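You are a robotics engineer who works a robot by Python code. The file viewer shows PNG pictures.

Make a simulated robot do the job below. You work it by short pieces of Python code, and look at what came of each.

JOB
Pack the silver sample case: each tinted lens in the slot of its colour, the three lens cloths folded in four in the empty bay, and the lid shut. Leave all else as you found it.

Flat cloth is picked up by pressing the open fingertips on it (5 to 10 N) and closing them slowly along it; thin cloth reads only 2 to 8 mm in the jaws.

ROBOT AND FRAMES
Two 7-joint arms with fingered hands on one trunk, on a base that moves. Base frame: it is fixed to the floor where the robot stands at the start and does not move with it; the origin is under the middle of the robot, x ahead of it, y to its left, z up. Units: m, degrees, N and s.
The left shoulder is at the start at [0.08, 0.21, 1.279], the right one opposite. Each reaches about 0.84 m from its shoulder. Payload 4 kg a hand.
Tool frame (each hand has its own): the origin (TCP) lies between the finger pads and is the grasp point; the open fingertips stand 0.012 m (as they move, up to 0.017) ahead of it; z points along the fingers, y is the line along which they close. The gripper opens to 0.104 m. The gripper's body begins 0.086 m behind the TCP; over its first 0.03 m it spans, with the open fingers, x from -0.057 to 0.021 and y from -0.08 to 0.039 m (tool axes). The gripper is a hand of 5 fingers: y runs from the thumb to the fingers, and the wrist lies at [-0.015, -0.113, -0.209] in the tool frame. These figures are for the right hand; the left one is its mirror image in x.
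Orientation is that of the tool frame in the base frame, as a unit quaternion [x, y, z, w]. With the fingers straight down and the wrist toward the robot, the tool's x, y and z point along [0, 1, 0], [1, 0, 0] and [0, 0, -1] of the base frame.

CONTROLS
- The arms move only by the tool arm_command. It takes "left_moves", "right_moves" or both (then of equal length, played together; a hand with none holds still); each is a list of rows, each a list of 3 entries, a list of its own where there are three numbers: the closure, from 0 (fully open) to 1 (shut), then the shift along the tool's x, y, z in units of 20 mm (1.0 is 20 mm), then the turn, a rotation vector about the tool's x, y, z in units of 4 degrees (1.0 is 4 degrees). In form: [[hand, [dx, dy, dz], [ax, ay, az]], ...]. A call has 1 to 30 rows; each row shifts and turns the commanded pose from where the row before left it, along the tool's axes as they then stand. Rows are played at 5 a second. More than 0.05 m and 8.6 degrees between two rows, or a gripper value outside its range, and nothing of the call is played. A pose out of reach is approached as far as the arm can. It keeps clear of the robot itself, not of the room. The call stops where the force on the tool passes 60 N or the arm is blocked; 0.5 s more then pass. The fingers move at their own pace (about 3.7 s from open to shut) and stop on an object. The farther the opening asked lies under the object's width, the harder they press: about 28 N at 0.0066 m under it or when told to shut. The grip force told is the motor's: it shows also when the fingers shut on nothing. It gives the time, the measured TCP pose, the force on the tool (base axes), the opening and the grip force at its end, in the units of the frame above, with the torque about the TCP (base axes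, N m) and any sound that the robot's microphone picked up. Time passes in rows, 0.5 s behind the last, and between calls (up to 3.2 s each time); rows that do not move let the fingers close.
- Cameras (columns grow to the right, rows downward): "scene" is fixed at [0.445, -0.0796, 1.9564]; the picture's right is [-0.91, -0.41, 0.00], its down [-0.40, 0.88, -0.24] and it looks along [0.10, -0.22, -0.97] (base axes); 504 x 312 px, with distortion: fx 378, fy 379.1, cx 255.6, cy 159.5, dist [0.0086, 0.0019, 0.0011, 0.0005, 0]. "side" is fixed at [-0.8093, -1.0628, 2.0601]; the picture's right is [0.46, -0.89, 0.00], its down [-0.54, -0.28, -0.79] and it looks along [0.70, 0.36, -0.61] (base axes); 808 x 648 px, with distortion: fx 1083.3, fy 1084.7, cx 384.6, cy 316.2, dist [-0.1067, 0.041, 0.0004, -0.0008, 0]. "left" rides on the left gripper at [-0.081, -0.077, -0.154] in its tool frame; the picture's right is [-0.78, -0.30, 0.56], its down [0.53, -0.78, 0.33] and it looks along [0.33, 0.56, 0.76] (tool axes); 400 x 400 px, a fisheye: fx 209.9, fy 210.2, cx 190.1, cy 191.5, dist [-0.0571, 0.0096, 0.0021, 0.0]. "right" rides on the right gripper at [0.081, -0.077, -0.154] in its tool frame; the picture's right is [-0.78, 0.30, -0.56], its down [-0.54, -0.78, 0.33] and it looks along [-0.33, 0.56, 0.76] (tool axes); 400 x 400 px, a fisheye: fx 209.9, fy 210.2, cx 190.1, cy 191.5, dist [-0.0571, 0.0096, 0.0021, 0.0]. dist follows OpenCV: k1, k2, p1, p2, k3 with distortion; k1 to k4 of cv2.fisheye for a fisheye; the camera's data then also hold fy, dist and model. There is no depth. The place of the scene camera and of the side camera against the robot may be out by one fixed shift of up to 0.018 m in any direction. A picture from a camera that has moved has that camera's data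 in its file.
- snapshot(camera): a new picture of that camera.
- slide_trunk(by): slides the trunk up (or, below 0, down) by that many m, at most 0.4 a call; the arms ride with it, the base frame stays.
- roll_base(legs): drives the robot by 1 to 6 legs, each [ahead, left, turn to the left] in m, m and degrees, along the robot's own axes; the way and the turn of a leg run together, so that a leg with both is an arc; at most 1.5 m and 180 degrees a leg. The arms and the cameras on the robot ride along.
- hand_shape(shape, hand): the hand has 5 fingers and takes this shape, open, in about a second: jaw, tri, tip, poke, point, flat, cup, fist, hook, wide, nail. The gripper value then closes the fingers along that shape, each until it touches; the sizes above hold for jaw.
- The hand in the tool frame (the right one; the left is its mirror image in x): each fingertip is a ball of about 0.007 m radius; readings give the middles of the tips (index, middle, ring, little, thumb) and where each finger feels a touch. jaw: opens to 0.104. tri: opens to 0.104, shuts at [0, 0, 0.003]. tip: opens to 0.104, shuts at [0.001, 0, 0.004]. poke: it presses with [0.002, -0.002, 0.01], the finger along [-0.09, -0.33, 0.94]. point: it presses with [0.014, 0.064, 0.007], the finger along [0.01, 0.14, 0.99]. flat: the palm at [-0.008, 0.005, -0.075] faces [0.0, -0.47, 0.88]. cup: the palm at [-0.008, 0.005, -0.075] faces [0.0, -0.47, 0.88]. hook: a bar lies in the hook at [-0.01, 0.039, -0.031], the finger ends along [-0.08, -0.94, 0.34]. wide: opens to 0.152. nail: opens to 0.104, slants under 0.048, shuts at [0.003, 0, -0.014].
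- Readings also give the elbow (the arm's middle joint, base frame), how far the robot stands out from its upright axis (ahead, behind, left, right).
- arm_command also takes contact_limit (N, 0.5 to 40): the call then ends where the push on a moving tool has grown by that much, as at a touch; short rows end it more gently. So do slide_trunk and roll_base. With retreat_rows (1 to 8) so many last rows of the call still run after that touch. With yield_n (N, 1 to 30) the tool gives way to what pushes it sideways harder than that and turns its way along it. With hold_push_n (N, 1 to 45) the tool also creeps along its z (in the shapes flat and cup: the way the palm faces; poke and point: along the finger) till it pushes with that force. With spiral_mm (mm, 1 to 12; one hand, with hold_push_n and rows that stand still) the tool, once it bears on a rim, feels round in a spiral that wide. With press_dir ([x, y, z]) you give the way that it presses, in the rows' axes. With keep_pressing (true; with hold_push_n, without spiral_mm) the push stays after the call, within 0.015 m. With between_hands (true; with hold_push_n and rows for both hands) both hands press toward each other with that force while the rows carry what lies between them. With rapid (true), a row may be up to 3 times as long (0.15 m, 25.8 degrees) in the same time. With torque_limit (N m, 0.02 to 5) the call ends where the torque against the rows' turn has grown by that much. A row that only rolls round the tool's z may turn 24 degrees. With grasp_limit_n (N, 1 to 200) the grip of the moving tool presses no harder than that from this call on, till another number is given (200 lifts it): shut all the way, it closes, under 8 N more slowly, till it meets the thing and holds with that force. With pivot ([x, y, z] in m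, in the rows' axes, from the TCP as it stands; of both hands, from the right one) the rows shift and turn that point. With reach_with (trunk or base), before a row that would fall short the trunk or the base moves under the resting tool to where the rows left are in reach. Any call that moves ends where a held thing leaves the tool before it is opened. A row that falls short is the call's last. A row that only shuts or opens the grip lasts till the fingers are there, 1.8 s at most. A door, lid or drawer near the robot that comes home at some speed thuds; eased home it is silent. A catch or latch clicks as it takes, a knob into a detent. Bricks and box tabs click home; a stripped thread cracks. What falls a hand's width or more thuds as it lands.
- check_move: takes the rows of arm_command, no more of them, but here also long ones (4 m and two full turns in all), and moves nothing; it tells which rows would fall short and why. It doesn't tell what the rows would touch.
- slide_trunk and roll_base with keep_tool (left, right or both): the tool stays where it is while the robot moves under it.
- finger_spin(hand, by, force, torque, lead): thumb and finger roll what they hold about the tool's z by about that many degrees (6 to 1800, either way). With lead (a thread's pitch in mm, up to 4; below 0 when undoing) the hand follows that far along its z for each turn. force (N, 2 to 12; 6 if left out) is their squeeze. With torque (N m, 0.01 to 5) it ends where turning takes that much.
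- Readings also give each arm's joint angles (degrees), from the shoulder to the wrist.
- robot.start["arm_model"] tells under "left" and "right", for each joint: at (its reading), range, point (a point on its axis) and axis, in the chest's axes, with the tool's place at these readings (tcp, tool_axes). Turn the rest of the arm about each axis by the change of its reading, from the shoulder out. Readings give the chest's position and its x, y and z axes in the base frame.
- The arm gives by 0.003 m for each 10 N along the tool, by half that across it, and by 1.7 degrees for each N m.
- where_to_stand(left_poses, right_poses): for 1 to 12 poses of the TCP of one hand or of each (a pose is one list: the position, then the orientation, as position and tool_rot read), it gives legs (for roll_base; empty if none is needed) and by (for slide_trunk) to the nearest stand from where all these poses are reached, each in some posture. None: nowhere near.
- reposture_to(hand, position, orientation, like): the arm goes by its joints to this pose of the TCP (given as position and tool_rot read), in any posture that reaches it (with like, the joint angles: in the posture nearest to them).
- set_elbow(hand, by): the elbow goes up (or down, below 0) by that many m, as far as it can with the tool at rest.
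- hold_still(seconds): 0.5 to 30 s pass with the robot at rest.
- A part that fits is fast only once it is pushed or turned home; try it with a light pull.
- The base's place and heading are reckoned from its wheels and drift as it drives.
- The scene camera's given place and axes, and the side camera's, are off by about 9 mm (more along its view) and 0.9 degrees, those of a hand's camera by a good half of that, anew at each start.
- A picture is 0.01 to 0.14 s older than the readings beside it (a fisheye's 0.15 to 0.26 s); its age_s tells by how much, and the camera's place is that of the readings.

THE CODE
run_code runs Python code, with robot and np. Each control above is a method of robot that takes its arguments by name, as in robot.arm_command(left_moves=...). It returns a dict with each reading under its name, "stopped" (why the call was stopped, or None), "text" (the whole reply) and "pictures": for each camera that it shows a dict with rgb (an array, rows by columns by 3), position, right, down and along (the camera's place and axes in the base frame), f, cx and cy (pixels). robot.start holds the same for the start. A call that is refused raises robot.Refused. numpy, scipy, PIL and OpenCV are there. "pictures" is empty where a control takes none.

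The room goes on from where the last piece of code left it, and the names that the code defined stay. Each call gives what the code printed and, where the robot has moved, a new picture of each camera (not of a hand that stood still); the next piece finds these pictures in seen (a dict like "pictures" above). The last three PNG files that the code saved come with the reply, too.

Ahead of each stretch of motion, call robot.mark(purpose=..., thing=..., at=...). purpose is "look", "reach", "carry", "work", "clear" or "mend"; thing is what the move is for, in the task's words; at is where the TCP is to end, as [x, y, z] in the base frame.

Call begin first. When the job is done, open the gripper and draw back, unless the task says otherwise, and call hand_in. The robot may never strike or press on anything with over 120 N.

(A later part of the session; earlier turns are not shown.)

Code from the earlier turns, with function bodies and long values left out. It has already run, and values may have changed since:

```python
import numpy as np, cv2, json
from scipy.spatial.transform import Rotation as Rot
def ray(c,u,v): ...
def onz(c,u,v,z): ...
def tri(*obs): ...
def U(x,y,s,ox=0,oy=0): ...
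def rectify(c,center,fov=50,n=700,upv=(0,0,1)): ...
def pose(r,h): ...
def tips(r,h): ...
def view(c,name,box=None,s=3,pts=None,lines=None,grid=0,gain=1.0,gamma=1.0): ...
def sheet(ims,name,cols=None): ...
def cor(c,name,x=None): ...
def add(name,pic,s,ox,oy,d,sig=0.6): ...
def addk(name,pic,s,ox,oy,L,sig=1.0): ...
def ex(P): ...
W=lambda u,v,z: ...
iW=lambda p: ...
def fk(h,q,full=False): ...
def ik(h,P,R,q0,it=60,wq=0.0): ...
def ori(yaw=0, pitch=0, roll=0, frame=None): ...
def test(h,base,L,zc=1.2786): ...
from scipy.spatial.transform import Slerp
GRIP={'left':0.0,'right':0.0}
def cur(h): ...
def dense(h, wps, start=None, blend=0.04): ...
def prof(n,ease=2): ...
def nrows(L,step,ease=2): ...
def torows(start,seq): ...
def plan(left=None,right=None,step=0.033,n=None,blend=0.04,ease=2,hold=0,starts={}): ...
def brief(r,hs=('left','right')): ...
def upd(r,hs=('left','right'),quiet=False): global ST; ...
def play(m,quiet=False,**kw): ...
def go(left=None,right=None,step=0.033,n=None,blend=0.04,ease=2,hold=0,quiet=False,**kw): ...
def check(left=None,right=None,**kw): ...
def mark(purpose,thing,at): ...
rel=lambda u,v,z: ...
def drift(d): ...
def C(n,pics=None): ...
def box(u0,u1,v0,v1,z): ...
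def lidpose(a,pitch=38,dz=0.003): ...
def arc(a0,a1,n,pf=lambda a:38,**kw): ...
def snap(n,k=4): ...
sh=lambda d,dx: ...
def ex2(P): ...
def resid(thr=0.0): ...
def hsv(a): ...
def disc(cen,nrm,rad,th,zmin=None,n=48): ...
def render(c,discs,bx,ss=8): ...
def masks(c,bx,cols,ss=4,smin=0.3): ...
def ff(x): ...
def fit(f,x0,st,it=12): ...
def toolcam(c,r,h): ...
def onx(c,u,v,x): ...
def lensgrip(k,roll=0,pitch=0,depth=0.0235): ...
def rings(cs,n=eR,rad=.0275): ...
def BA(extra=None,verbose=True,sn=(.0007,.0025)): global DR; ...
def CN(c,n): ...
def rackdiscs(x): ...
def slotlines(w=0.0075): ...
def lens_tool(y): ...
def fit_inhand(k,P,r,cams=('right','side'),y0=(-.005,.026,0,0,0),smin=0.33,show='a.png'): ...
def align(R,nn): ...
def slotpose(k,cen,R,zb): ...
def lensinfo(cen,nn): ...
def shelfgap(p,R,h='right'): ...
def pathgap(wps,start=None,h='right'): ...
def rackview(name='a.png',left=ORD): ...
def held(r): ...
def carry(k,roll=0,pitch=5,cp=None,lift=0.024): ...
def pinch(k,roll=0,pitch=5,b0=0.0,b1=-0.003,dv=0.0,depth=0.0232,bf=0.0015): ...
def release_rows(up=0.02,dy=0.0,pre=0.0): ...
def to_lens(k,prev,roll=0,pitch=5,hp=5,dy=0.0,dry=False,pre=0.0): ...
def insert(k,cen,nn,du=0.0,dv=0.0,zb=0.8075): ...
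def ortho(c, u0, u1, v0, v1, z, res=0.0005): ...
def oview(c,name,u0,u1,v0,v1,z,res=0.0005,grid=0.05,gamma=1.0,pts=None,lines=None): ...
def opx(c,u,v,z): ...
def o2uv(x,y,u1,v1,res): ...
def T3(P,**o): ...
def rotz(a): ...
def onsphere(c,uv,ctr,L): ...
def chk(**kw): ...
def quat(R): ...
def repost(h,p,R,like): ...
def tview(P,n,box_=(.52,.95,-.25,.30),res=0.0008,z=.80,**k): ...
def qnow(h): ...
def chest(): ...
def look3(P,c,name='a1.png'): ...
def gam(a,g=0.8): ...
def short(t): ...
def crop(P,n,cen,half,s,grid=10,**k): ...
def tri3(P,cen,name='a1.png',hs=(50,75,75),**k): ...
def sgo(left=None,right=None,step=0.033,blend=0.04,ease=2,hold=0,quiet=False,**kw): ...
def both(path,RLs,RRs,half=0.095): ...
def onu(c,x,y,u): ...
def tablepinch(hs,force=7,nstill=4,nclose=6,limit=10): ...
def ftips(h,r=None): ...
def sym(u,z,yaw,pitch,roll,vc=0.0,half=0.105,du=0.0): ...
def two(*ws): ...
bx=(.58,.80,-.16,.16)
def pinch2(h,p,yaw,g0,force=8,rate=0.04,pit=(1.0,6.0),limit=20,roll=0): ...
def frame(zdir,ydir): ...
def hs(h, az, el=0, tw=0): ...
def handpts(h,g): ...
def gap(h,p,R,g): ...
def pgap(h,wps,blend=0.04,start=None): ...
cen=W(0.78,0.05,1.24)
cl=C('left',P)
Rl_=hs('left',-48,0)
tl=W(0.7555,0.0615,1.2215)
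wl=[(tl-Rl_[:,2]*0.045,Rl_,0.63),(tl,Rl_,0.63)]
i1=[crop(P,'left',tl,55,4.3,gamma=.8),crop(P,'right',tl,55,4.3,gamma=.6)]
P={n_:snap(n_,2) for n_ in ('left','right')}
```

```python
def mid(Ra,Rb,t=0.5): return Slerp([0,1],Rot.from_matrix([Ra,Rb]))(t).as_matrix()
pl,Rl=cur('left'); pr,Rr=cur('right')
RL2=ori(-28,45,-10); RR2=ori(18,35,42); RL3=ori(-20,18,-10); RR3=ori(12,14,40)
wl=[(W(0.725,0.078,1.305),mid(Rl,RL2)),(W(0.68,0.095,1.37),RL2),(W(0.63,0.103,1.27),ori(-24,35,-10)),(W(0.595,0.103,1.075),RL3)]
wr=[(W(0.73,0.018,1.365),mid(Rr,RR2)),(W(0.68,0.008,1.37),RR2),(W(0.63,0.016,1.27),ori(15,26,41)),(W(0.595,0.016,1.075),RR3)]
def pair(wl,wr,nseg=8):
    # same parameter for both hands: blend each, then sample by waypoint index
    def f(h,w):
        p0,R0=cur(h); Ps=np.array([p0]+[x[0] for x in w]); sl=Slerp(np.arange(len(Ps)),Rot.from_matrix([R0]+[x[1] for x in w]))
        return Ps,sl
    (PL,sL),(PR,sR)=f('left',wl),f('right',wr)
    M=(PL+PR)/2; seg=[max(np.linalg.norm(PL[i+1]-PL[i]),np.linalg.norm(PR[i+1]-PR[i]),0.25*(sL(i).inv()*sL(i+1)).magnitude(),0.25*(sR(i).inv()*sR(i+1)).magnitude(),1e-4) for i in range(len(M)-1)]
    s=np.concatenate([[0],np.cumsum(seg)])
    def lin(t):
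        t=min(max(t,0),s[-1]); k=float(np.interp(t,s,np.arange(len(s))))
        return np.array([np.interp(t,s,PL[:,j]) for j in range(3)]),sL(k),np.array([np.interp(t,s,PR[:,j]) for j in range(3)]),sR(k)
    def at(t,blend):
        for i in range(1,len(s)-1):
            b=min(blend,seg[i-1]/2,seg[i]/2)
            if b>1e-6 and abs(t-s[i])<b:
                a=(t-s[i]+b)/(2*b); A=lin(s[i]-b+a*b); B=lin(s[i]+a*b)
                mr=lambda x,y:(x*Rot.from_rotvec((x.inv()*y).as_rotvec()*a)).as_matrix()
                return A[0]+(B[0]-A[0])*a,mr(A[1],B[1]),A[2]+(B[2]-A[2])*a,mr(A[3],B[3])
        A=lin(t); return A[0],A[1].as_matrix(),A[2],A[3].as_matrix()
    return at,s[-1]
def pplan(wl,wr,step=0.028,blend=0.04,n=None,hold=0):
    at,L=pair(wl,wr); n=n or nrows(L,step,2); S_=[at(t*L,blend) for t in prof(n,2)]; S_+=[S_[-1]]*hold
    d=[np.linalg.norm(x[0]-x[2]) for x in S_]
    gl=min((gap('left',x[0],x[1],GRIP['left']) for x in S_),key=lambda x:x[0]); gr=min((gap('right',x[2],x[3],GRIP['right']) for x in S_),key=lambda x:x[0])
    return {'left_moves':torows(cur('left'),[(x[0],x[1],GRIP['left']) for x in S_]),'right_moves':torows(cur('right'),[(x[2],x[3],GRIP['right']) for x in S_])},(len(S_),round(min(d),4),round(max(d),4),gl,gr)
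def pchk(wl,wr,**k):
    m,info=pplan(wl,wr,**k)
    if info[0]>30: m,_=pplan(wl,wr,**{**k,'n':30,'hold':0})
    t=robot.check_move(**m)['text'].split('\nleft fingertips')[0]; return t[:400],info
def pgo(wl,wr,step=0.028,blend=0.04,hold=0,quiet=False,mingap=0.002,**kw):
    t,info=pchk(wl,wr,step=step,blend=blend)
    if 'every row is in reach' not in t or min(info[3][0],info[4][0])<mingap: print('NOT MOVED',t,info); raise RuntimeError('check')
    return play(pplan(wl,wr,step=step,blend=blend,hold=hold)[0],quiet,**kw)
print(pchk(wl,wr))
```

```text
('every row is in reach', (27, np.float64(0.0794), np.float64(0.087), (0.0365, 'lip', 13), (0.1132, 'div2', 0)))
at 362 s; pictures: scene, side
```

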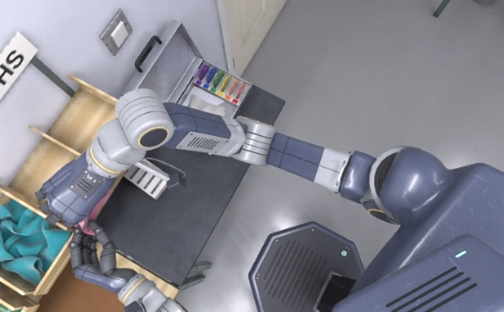

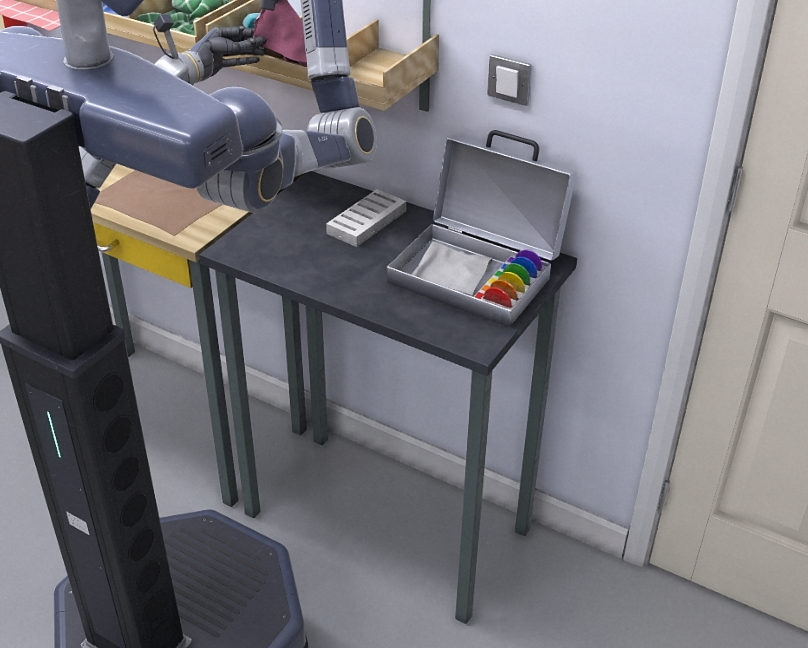

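```python
mark('carry','pink lens cloth',wr[-1][0])
r=pgo(wl,wr,step=0.026,hold=3,grasp_limit_n=13)
print(ftips('left'),ftips('right'))
P={n_:snap(n_,2) for n_ in ('scene','left','right')}
cen=W(0.595,0.06,0.96)
sheet([crop(P,'scene',cen,60,5),gam(rectify(C('left',P),cen,fov=60,n=600)),gam(rectify(C('right',P),cen,fov=75,n=600))],'a1.png')
```

```text
L uvz [0.6772 0.0948 1.3564] F [ 0.1 -1.9 -1. ] w 0.0037 gf 13.3 q [ 69  85 -49 118  84 -49  27] el [0.37 0.44 1.24] 
R uvz [0.677  0.0095 1.3602] F [-2.9  1.2  0.3] w 0.0085 gf 12.8 q [-10  62  -5 108  39 -89  30] el [ 0.53 -0.22  1.12] 
 t 365.9 stopped: None {"left joints allow a turn about the tool's z of": [130.0, -40.0], "right joints allow a turn about the tool's z of": [120.0, -170.0]}
L uvz [0.5948 0.1035 1.074 ] F [-0.9 -5.5  0.7] w 0.0037 gf 13.2 q [ 88  61 -95 136  50 -54  30] el [0.26 0.42 1.13] 
R uvz [0.5948 0.0148 1.0746] F [-0.3  0.1  0.5] w 0.0085 gf 13.3 q [-13   7 -14 125  20 -70  29] el [ 0.3  -0.26  0.98] 
 t 369.9 stopped: None {'left_mean force': [-0.63, -4.1, -0.08], 'right_mean force': [-0.42, 0.02, 0.43], "left joints allow a turn about the tool's z of": [220.0, -60.0], "right joints allow a turn about the tool's z of": [60.0, -230.0]}
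[[-6, 10, 4], [11, 5, 3], [-3, -4, 1]] [[6, 11, 3], [-10, 7, 2], [1, -2, 0]]
at 371 s; pictures: scene, right, left, side, a1.png
```

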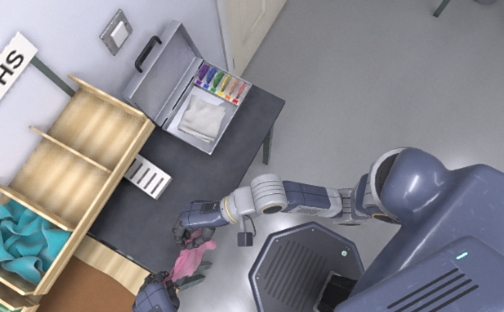

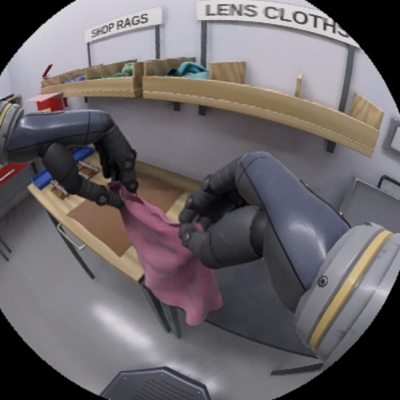

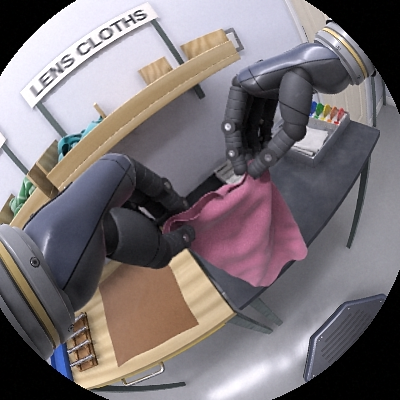

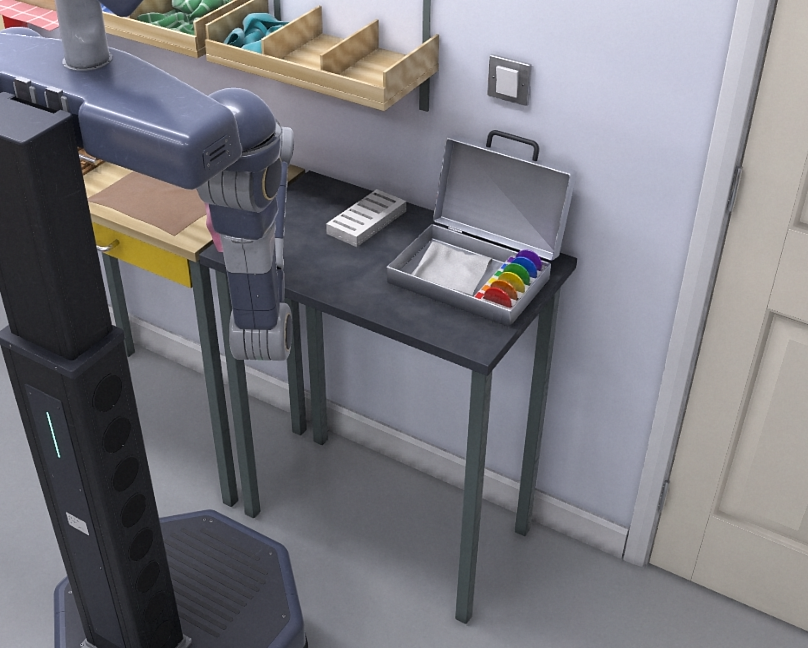

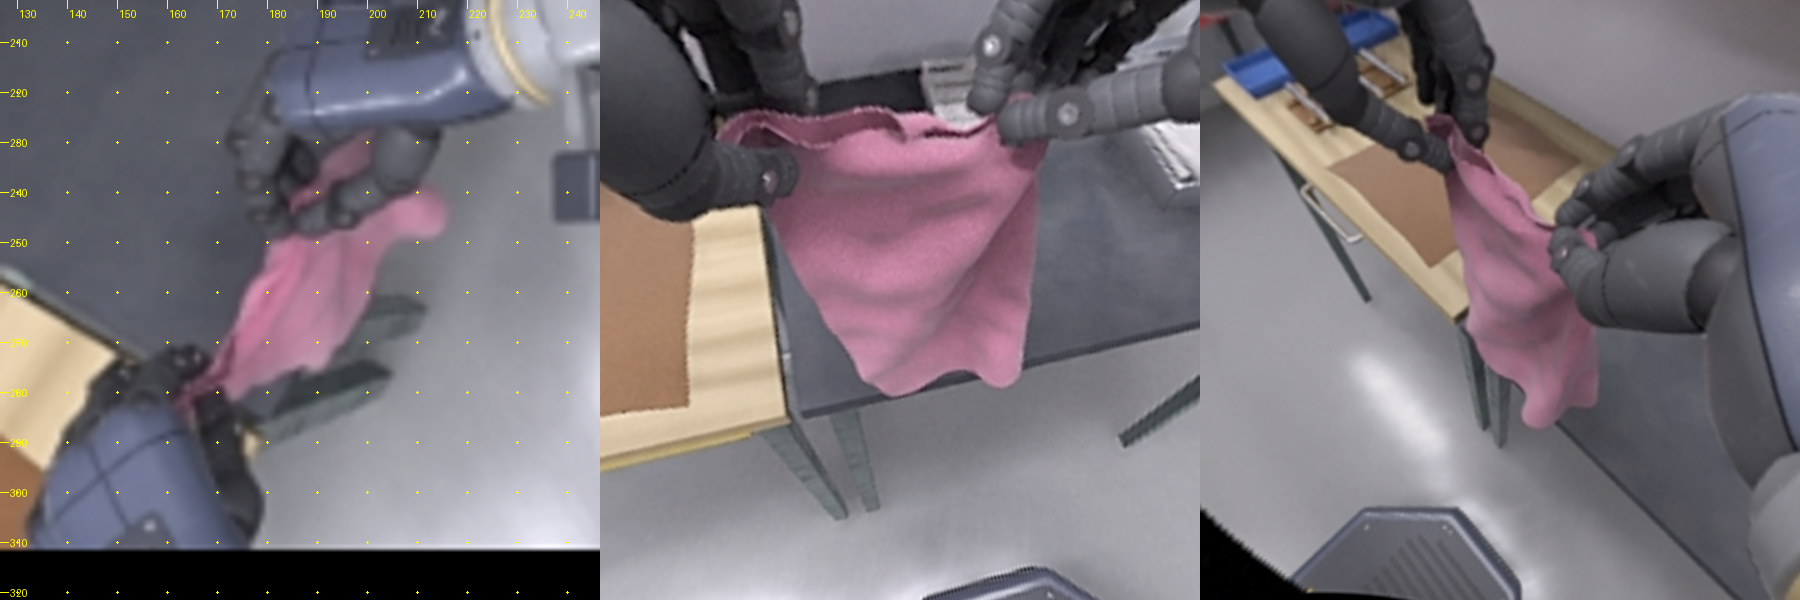

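```python
def pw(u,v,z,Rl_,Rr_,half=0.0445): return (W(u,v+half,z),Rl_),(W(u,v-half,z),Rr_)
RL4=ori(-15,0,-10); RR4=ori(10,0,36)
ws=[pw(0.572,0.068,1.03,RL3,RR3),pw(0.585,0.072,0.92,ori(-20,15,-10),ori(12,12,40)),pw(0.63,0.07,0.865,ori(-18,10,-10),ori(12,8,38)),pw(0.78,0.062,0.845,RL4,RR4),pw(0.845,0.058,0.83,RL4,RR4)]
wl=[w[0] for w in ws]; wr=[w[1] for w in ws]
mark('work','pink lens cloth',wr[-1][0])
r=pgo(wl,wr,step=0.024,grasp_limit_n=13)
print(ftips('left'),ftips('right'))
P={n_:snap(n_,3) for n_ in ('scene','left','right')}
bx=(.58,.92,-.06,.18)
sheet([tview(P,n_,bx,res=0.00045,grid=0.02) for n_ in ('scene','left','right')],'a1.png')
```

```text
NOT MOVED every row is in reach (21, np.float64(0.0887), np.float64(0.089), (0.0192, 'table', 4), (-0.0016, 'rack', 13))
Traceback (most recent call last):
  File "code143", line 6, in <module>
    r=pgo(wl,wr,step=0.024,grasp_limit_n=13)
  File "code141", line 37, in pgo
    if 'every row is in reach' not in t or min(info[3][0],info[4][0])<mingap: print('NOT MOVED',t,info); raise RuntimeError('check')
                                                                                                         ^^^^^^^^^^^^^^^^^^^^^^^^^^^
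RuntimeError: check
at 371 s; pictures: scene, side
```

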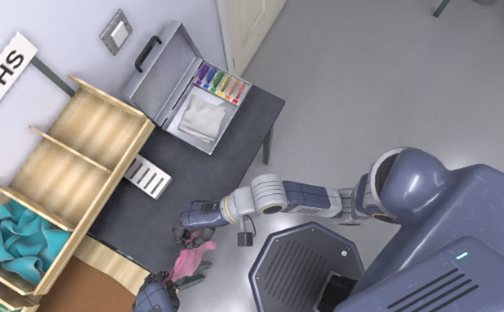

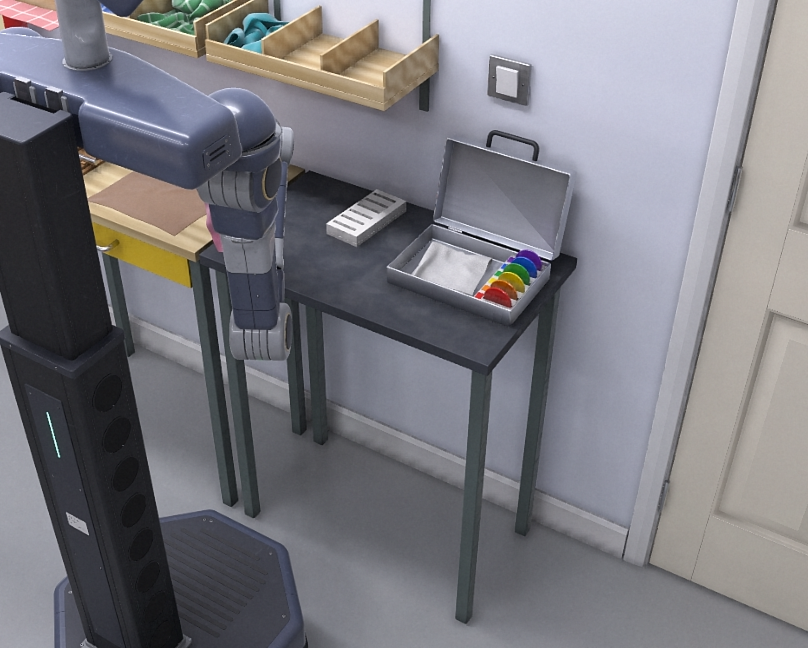

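```python
RR4=ori(10,0,26)
ws=[pw(0.572,0.07,1.03,RL3,RR3),pw(0.585,0.076,0.92,ori(-20,15,-10),ori(12,12,38)),pw(0.63,0.075,0.865,ori(-18,10,-10),ori(12,8,34)),pw(0.78,0.068,0.845,RL4,RR4),pw(0.845,0.065,0.831,RL4,RR4)]
wl=[w[0] for w in ws]; wr=[w[1] for w in ws]
print(pchk(wl,wr))
r=pgo(wl,wr,step=0.024,grasp_limit_n=13)
print(ftips('left'),ftips('right'))
P={n_:snap(n_,3) for n_ in ('scene','left','right')}
bx=(.58,.92,-.06,.18)
sheet([tview(P,n_,bx,res=0.00045,grid=0.02) for n_ in ('scene','left','right')],'a1.png')
```

```text
('every row is in reach', (19, np.float64(0.0887), np.float64(0.089), (0.0202, 'table', 4), (0.0103, 'rack', 12)))
L uvz [0.8462 0.1104 0.8317] F [-0.7 -2.8 -0.9] w 0.0037 gf 13.2 q [ 31  60 -90  49  73 -33   6] el [0.49 0.31 1.13] 
R uvz [0.8455 0.0205 0.8303] F [-1.   1.4  0.2] w 0.0085 gf 13.0 q [-15  45 -11  33  30 -38   8] el [ 0.47 -0.21  1.05] 
 t 379.5 stopped: None {"left joints allow a turn about the tool's z of": [0.0, 0.0], "right joints allow a turn about the tool's z of": [50.0, -30.0]}
[[-6, 10, 4], [11, 5, 3], [-3, -4, 1]] [[6, 11, 3], [-10, 7, 2], [1, -2, 1]]
at 380 s; pictures: scene, right, left, side, a1.png
```

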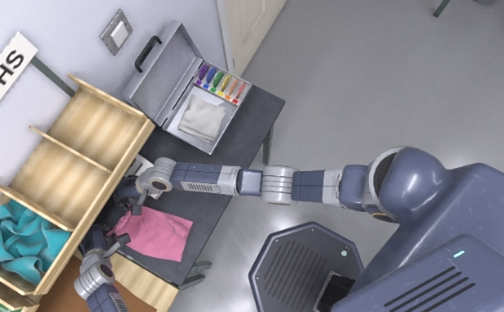

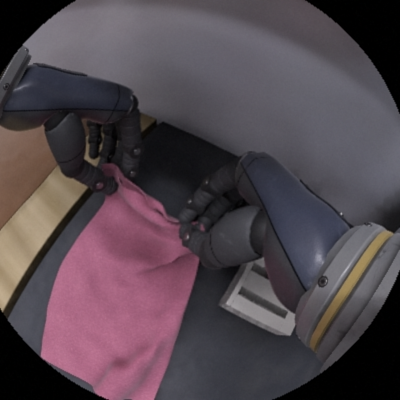

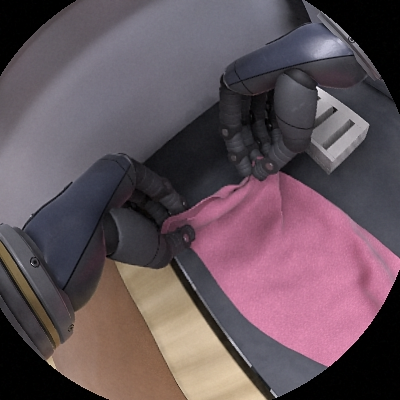

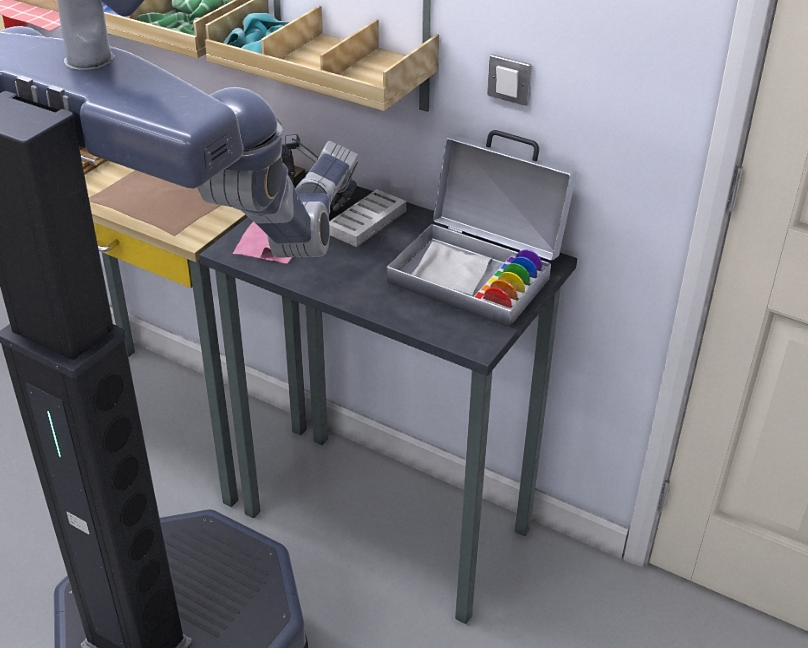

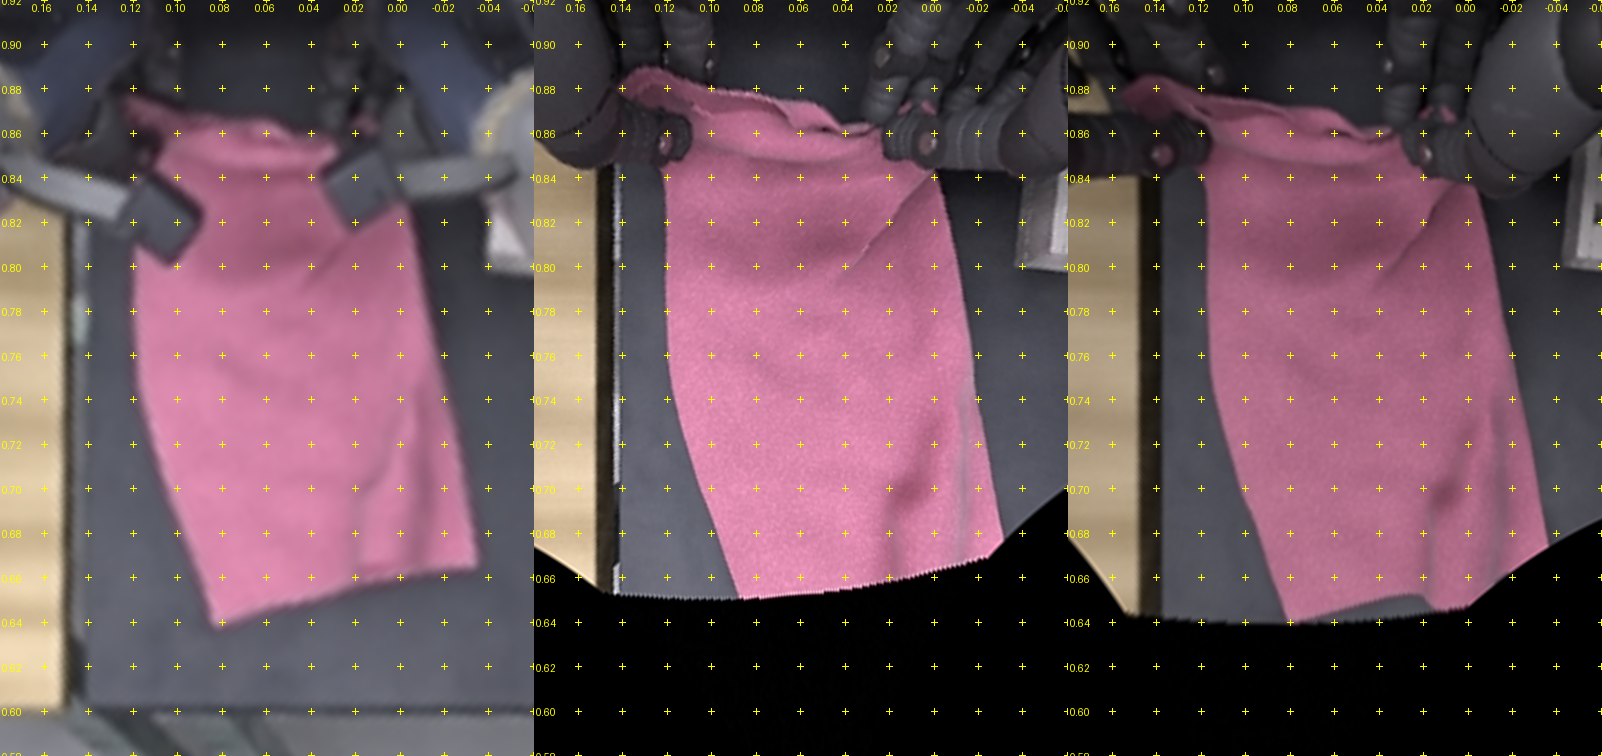

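```python
P['side']=snap('side',8)
sheet([view(C('side',P),None,box=(225,215,305,275),s=12,grid=10,gamma=.9),view(C('left',P),None,box=(180,160,400,380),s=3.3,gamma=.9)],'a1.png')
```

```text
at 380 s; pictures: a1.png
```

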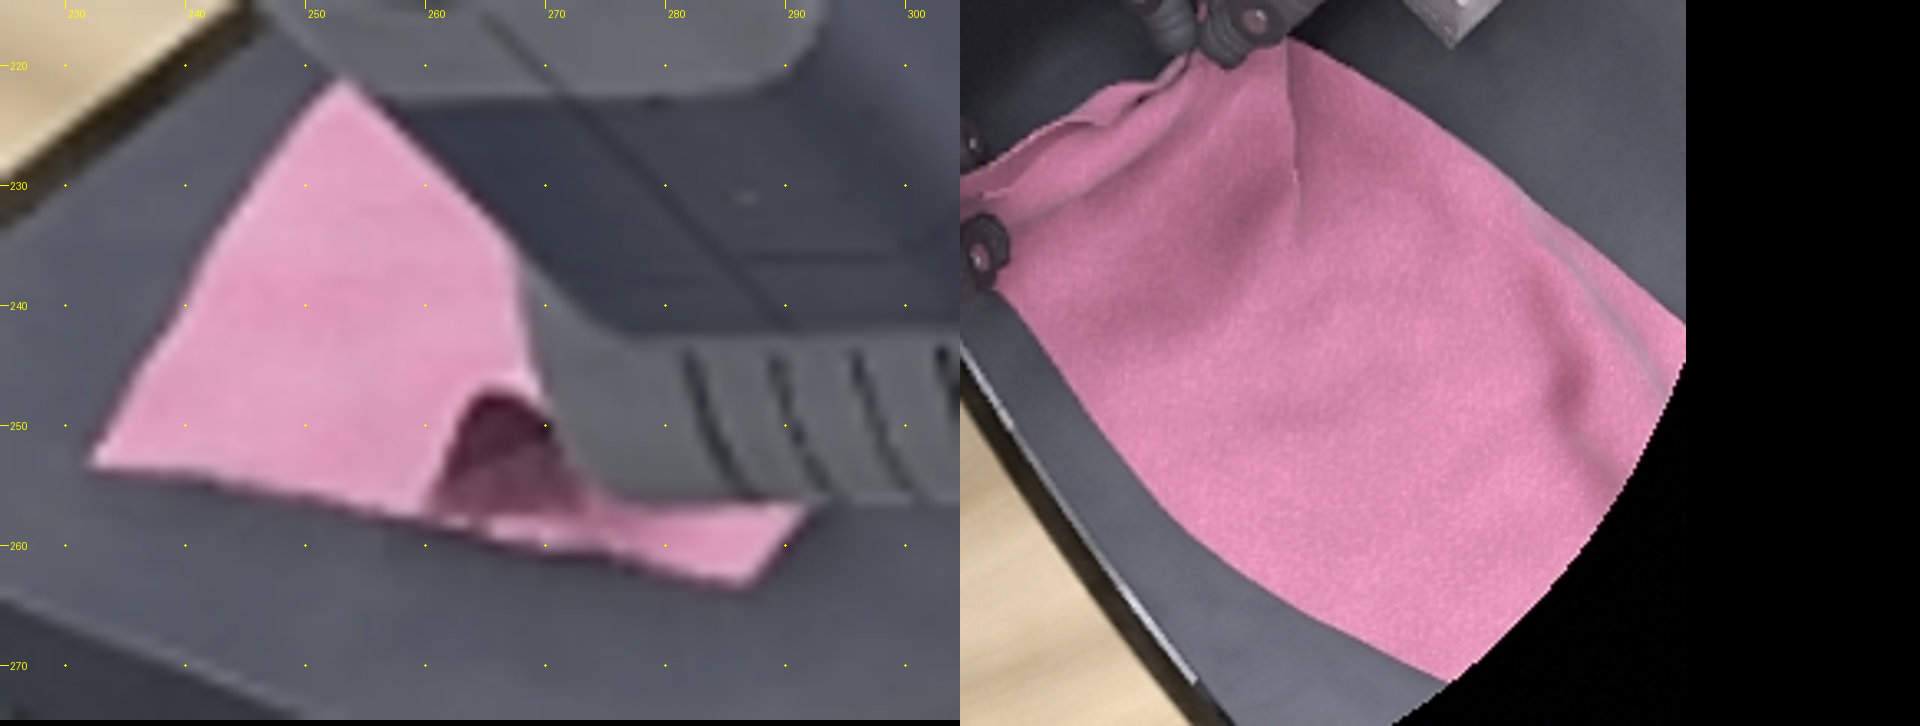

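```python
RL5=ori(-12,-16,-12); RR5=ori(8,-16,22)
a=pw(0.851,0.066,0.826,RL5,RR5,half=0.0455)
print(pchk([a[0]],[a[1]]))
r=pgo([a[0]],[a[1]],step=0.025,quiet=True)
mark('clear','pink lens cloth',W(0.755,0.05,0.87))
def letgo(d,g=0.76,rise=0.008):
    m={}
    for h in d:
        p0,R0=cur(h); m[h+'_moves']=torows((p0,R0),[(p0+np.array([0,0,rise*t]),R0,gg) for t,gg in ((.3,.87),(.7,g),(1,g),(1.5,g))])
    return play(m,quiet=True)
letgo(('left','right'))
Rm=ori(8,1.4,0)
wl=[(W(0.85,0.125,0.868),ori(-15,-5,-20),0.72),(W(0.77,0.22,0.90),ori(-50,15,-20),0.7)]
wr=[(W(0.853,0.018,0.872),ori(8,-5,15),0.72),(W(0.80,0.035,0.885),ori(8,0,5),0.45),(W(0.755,0.048,0.86),Rm,0.3)]
print(pgap('left',wl),pgap('right',wr))
mark('reach','pink lens cloth',W(0.755,0.048,0.812))
r=sgo(left=wl,right=wr,step=0.024)
P={n_:snap(n_,3) for n_ in ('scene','left','right')}
sheet([tview(P,n_,bx,res=0.00045,grid=0.02) for n_ in ('scene','left','right')],'a1.png')
```

```text
('every row is in reach', (4, np.float64(0.09), np.float64(0.091), (0.0131, 'table', 4), (0.0061, 'rack', 13)))
(0.0035, 'shelf', 22, np.float64(0.16)) (0.0021, 'shelf', 22, np.float64(0.28))
L uvz [0.7695 0.2192 0.9004] F [-0.8 -3.5 -0.1] w 0.0309 gf 0.0 q [ 45  58 -65  37 108 -76 -72] el [0.44 0.35 1.11] 
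R uvz [0.754  0.0475 0.861 ] F [0.6 1.3 0. ] w 0.0721 gf 0.0 q [-21  38 -31  60  -8 -64  44] el [ 0.44 -0.21  1.03] 
 t 386.2 stopped: None {"left joints allow a turn about the tool's z of": [20.0, -180.0], "right joints allow a turn about the tool's z of": [60.0, -100.0]}
at 386 s; pictures: scene, right, left, side, a1.png
```

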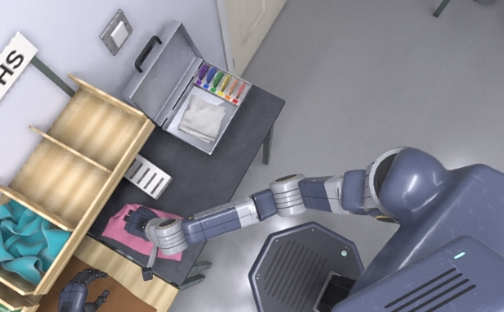

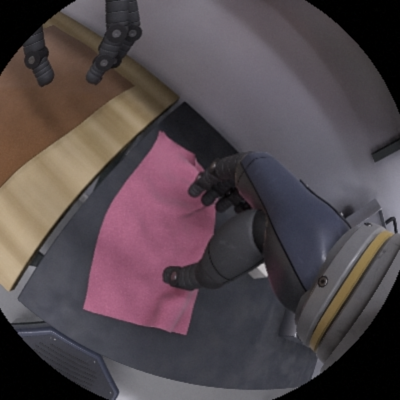

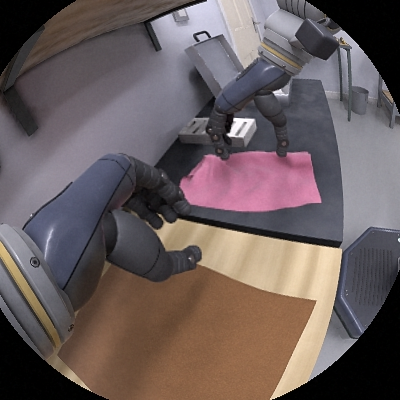

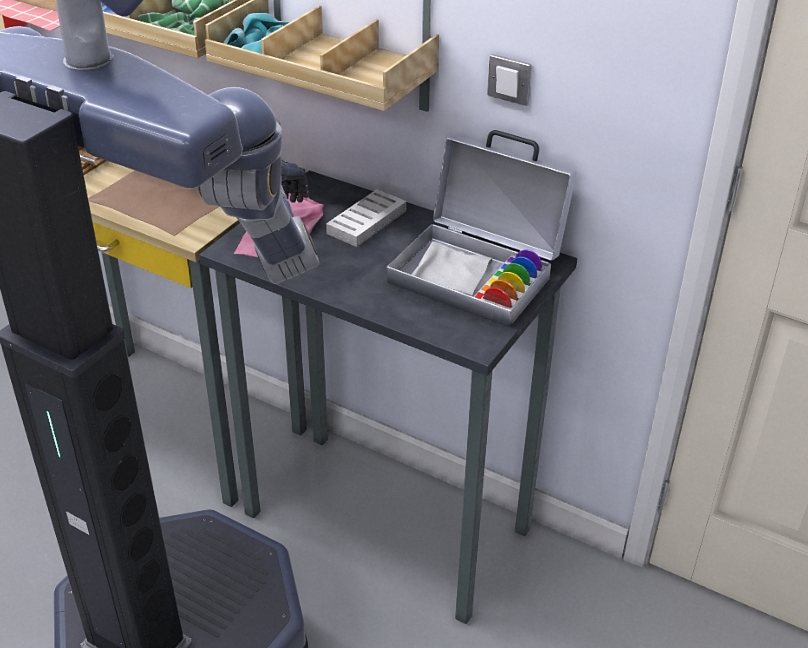

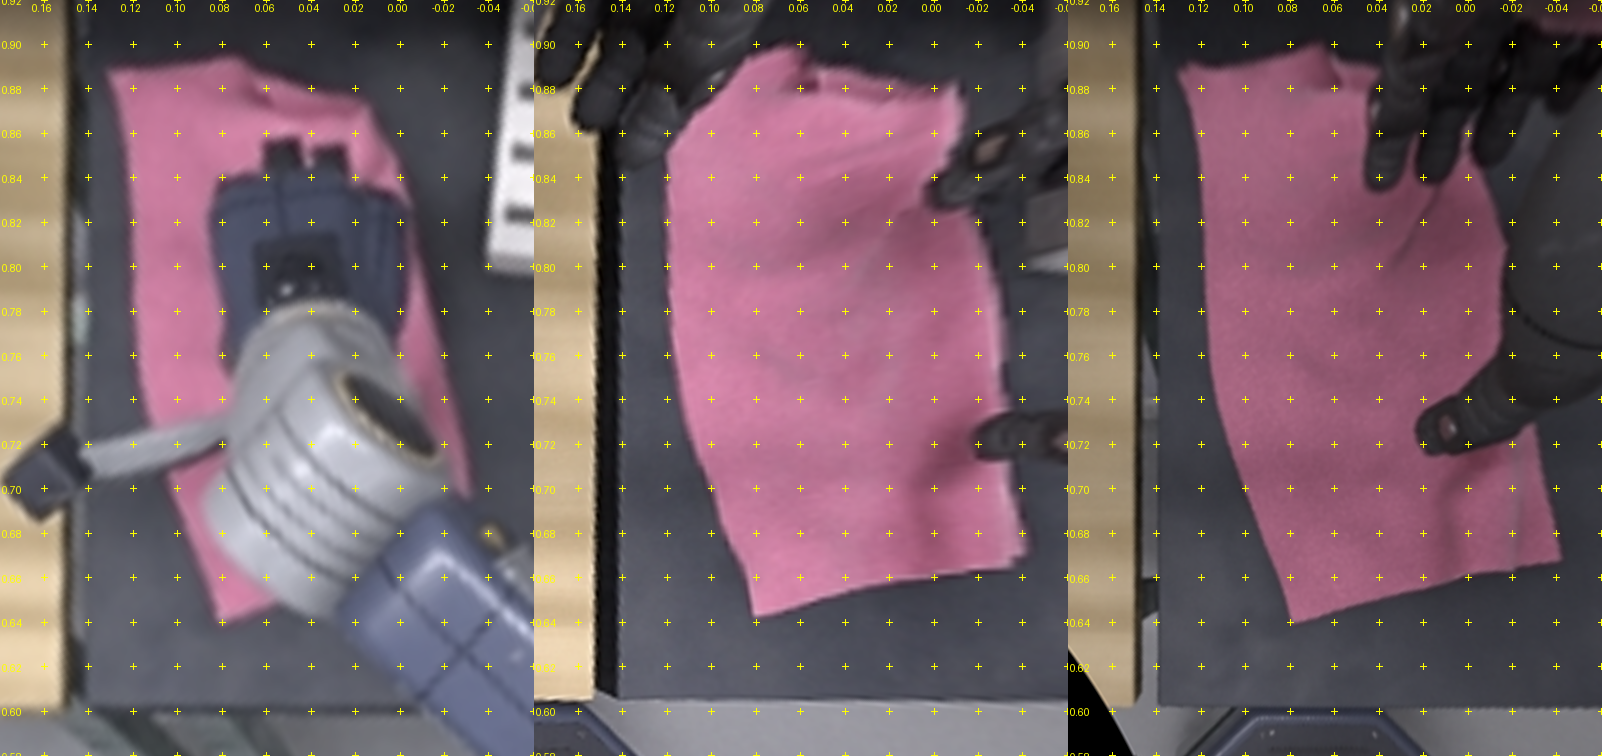

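```python
tg=W(0.773,0.055,0.819); Rm=ori(10,1.4,0)
r=sgo(right=[(tg+np.array([0,0,0.015]),Rm,0.3),(tg,Rm,0.3)],step=0.02,blend=0.012,quiet=True)
r=pinch2('right',tg,10,0.3)
print(ftips('right'),np.round([iW(t) for t in tips(r,'right')],4)[[0,1,4]])
P={n_:snap(n_,3) for n_ in ('scene','left','right')}
sheet([tview(P,n_,bx,res=0.00045,grid=0.02) for n_ in ('scene','left','right')],'a1.png')
sheet([gam(rectify(C('left',P),tg,fov=45,n=800),1),gam(rectify(C('right',P),tg,fov=75,n=800),1)],'a2.png')
```

```text
R uvz [0.7756 0.0571 0.8111] F [ 0.6 -0.6  9.3] w 0.0102 gf 19.6 q [-23  38 -32  48 -14 -49  51] el [ 0.44 -0.2   1.03] 
 t 392.9 stopped: None {'left_mean force': [-0.26, -2.48, -1.33], 'right_mean force': [0.5, -0.05, 8.99], "right joints allow a turn about the tool's z of": [50.0, -80.0]}
[[6, 12, 3], [-11, 11, 3], [2, -2, 0]] [[0.7863 0.0647 0.8094]
 [0.7885 0.0481 0.8096]
 [0.7729 0.0585 0.8113]]
at 393 s; pictures: scene, right, side, a1.png, a2.png
```

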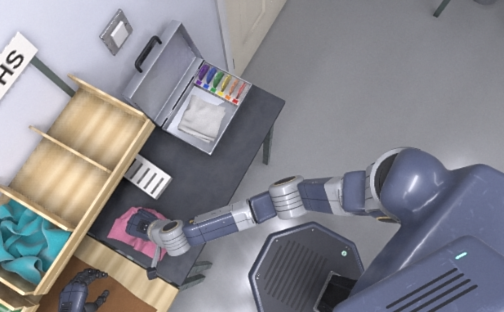

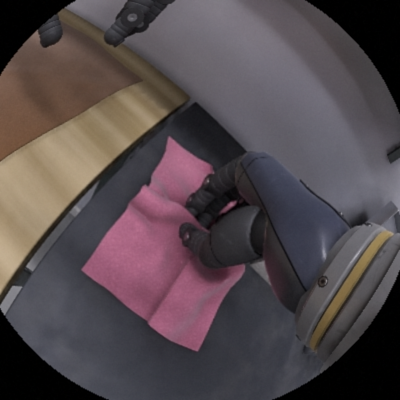

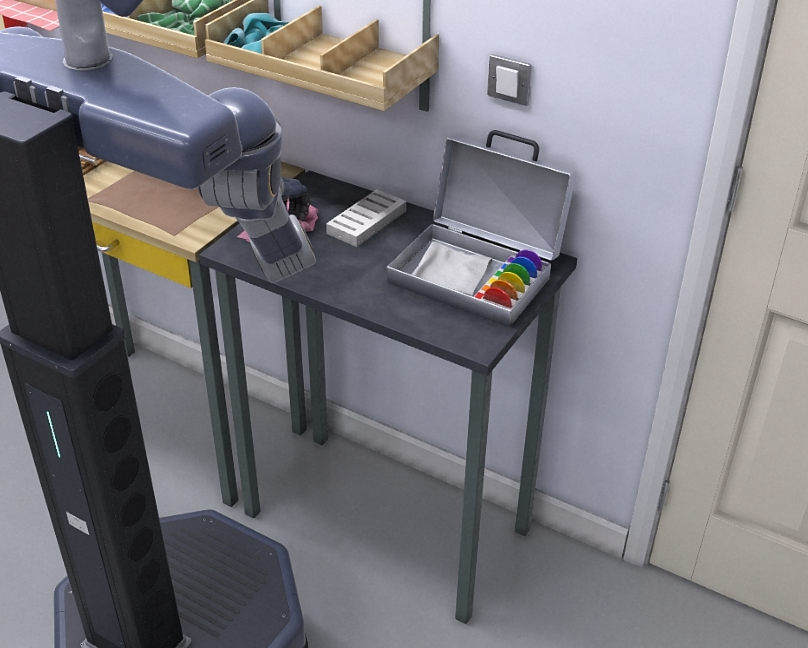

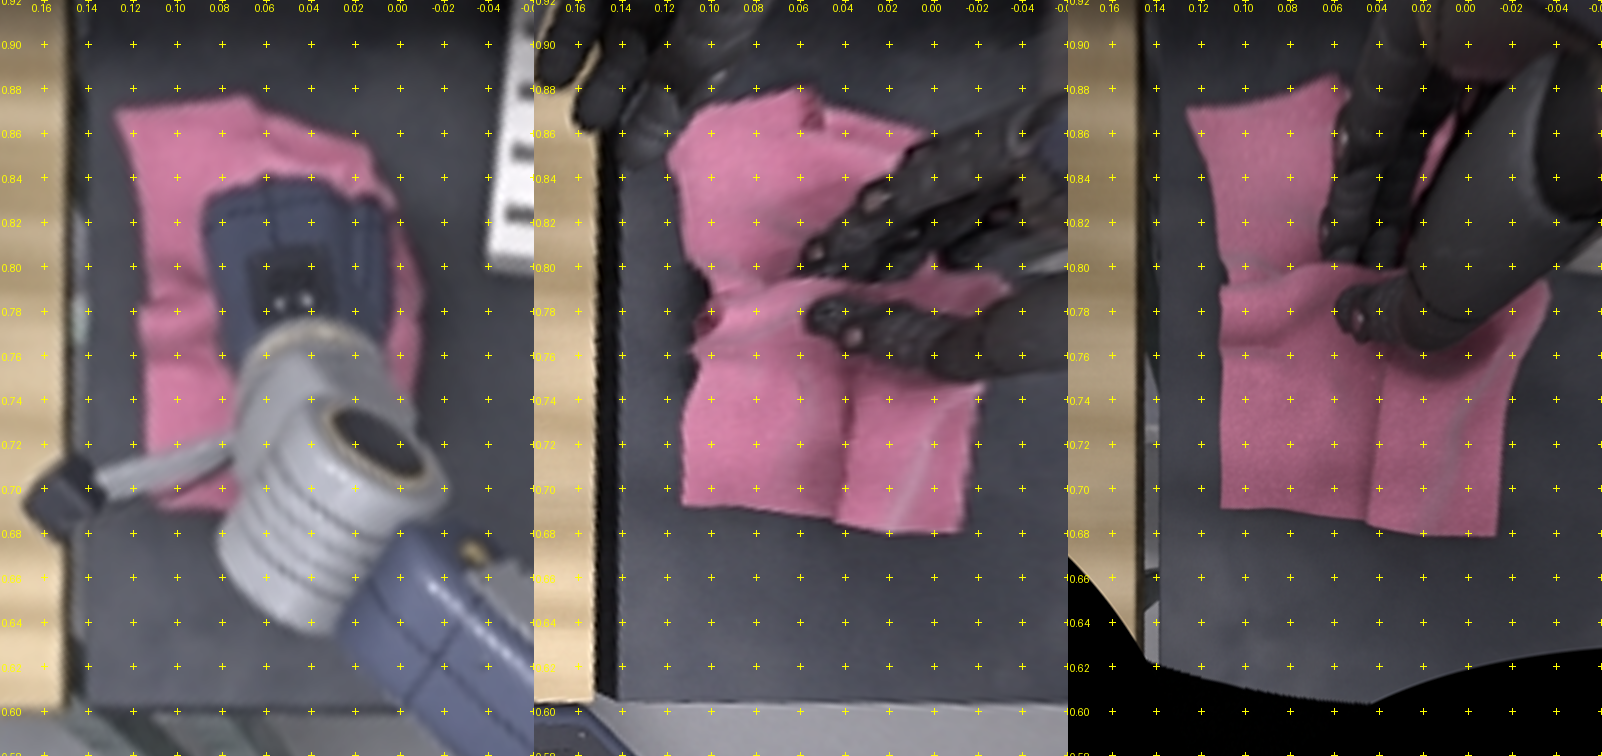

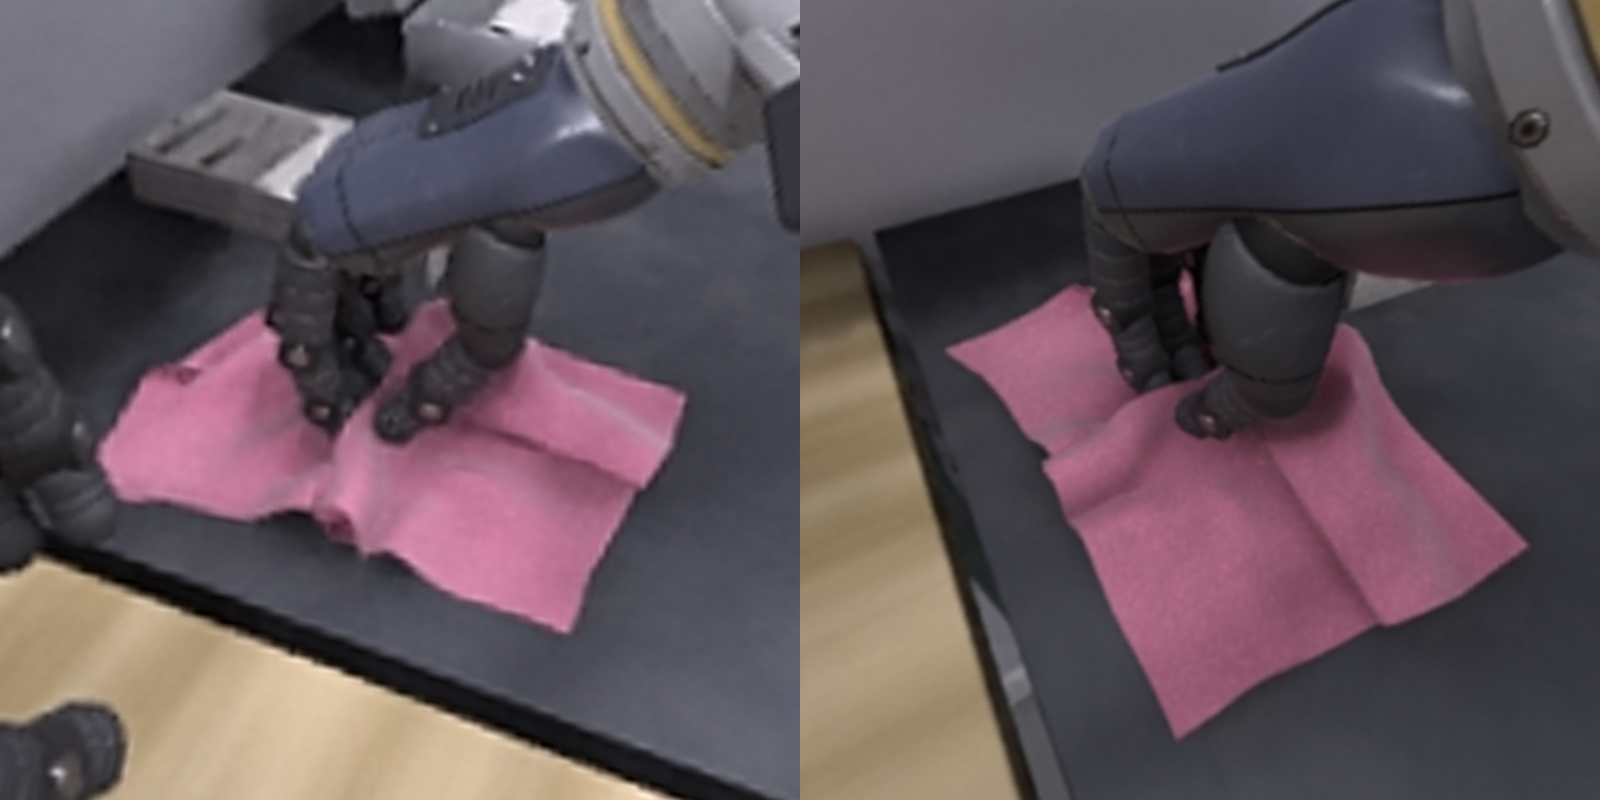

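```python
p0,R0=cur('right')
mark('carry','pink lens cloth',W(0.84,-0.32,0.835))
wr=[(p0+np.array([0,0,0.05]),ori(10,3,0)),(W(0.735,0.035,0.935),ori(8,3,0))]
print(pgap('right',wr[1:],start=wr[0]))
r=sgo(right=wr,step=0.016,grasp_limit_n=13,hold=2)
print(ftips('right'))
P={n_:snap(n_,3) for n_ in ('scene','left','right')}
cen=cur('right')[0]-np.array([0,0,0.05])
sheet([gam(rectify(C('left',P),cen,fov=35,n=800),1),gam(rectify(C('right',P),cen,fov=65,n=800),1)],'a2.png')
```

```text
(0.0525, 'table', 0, np.float64(0.0))
R uvz [0.7345 0.0331 0.9285] F [-1.5 -0.5 -0.5] w 0.0061 gf 13.3 q [-19  36 -29  76  -8 -77  40] el [ 0.43 -0.22  1.03] 
 t 395.8 stopped: None {'left_mean force': [-1.23, -2.31, -0.42], 'right_mean force': [-1.43, -0.43, -0.34], "right joints allow a turn about the tool's z of": [90.0, -120.0]}
[[5, 12, 4], [-11, 10, 4], [1, -3, 1]]
at 397 s; pictures: scene, right, side, a2.png
```

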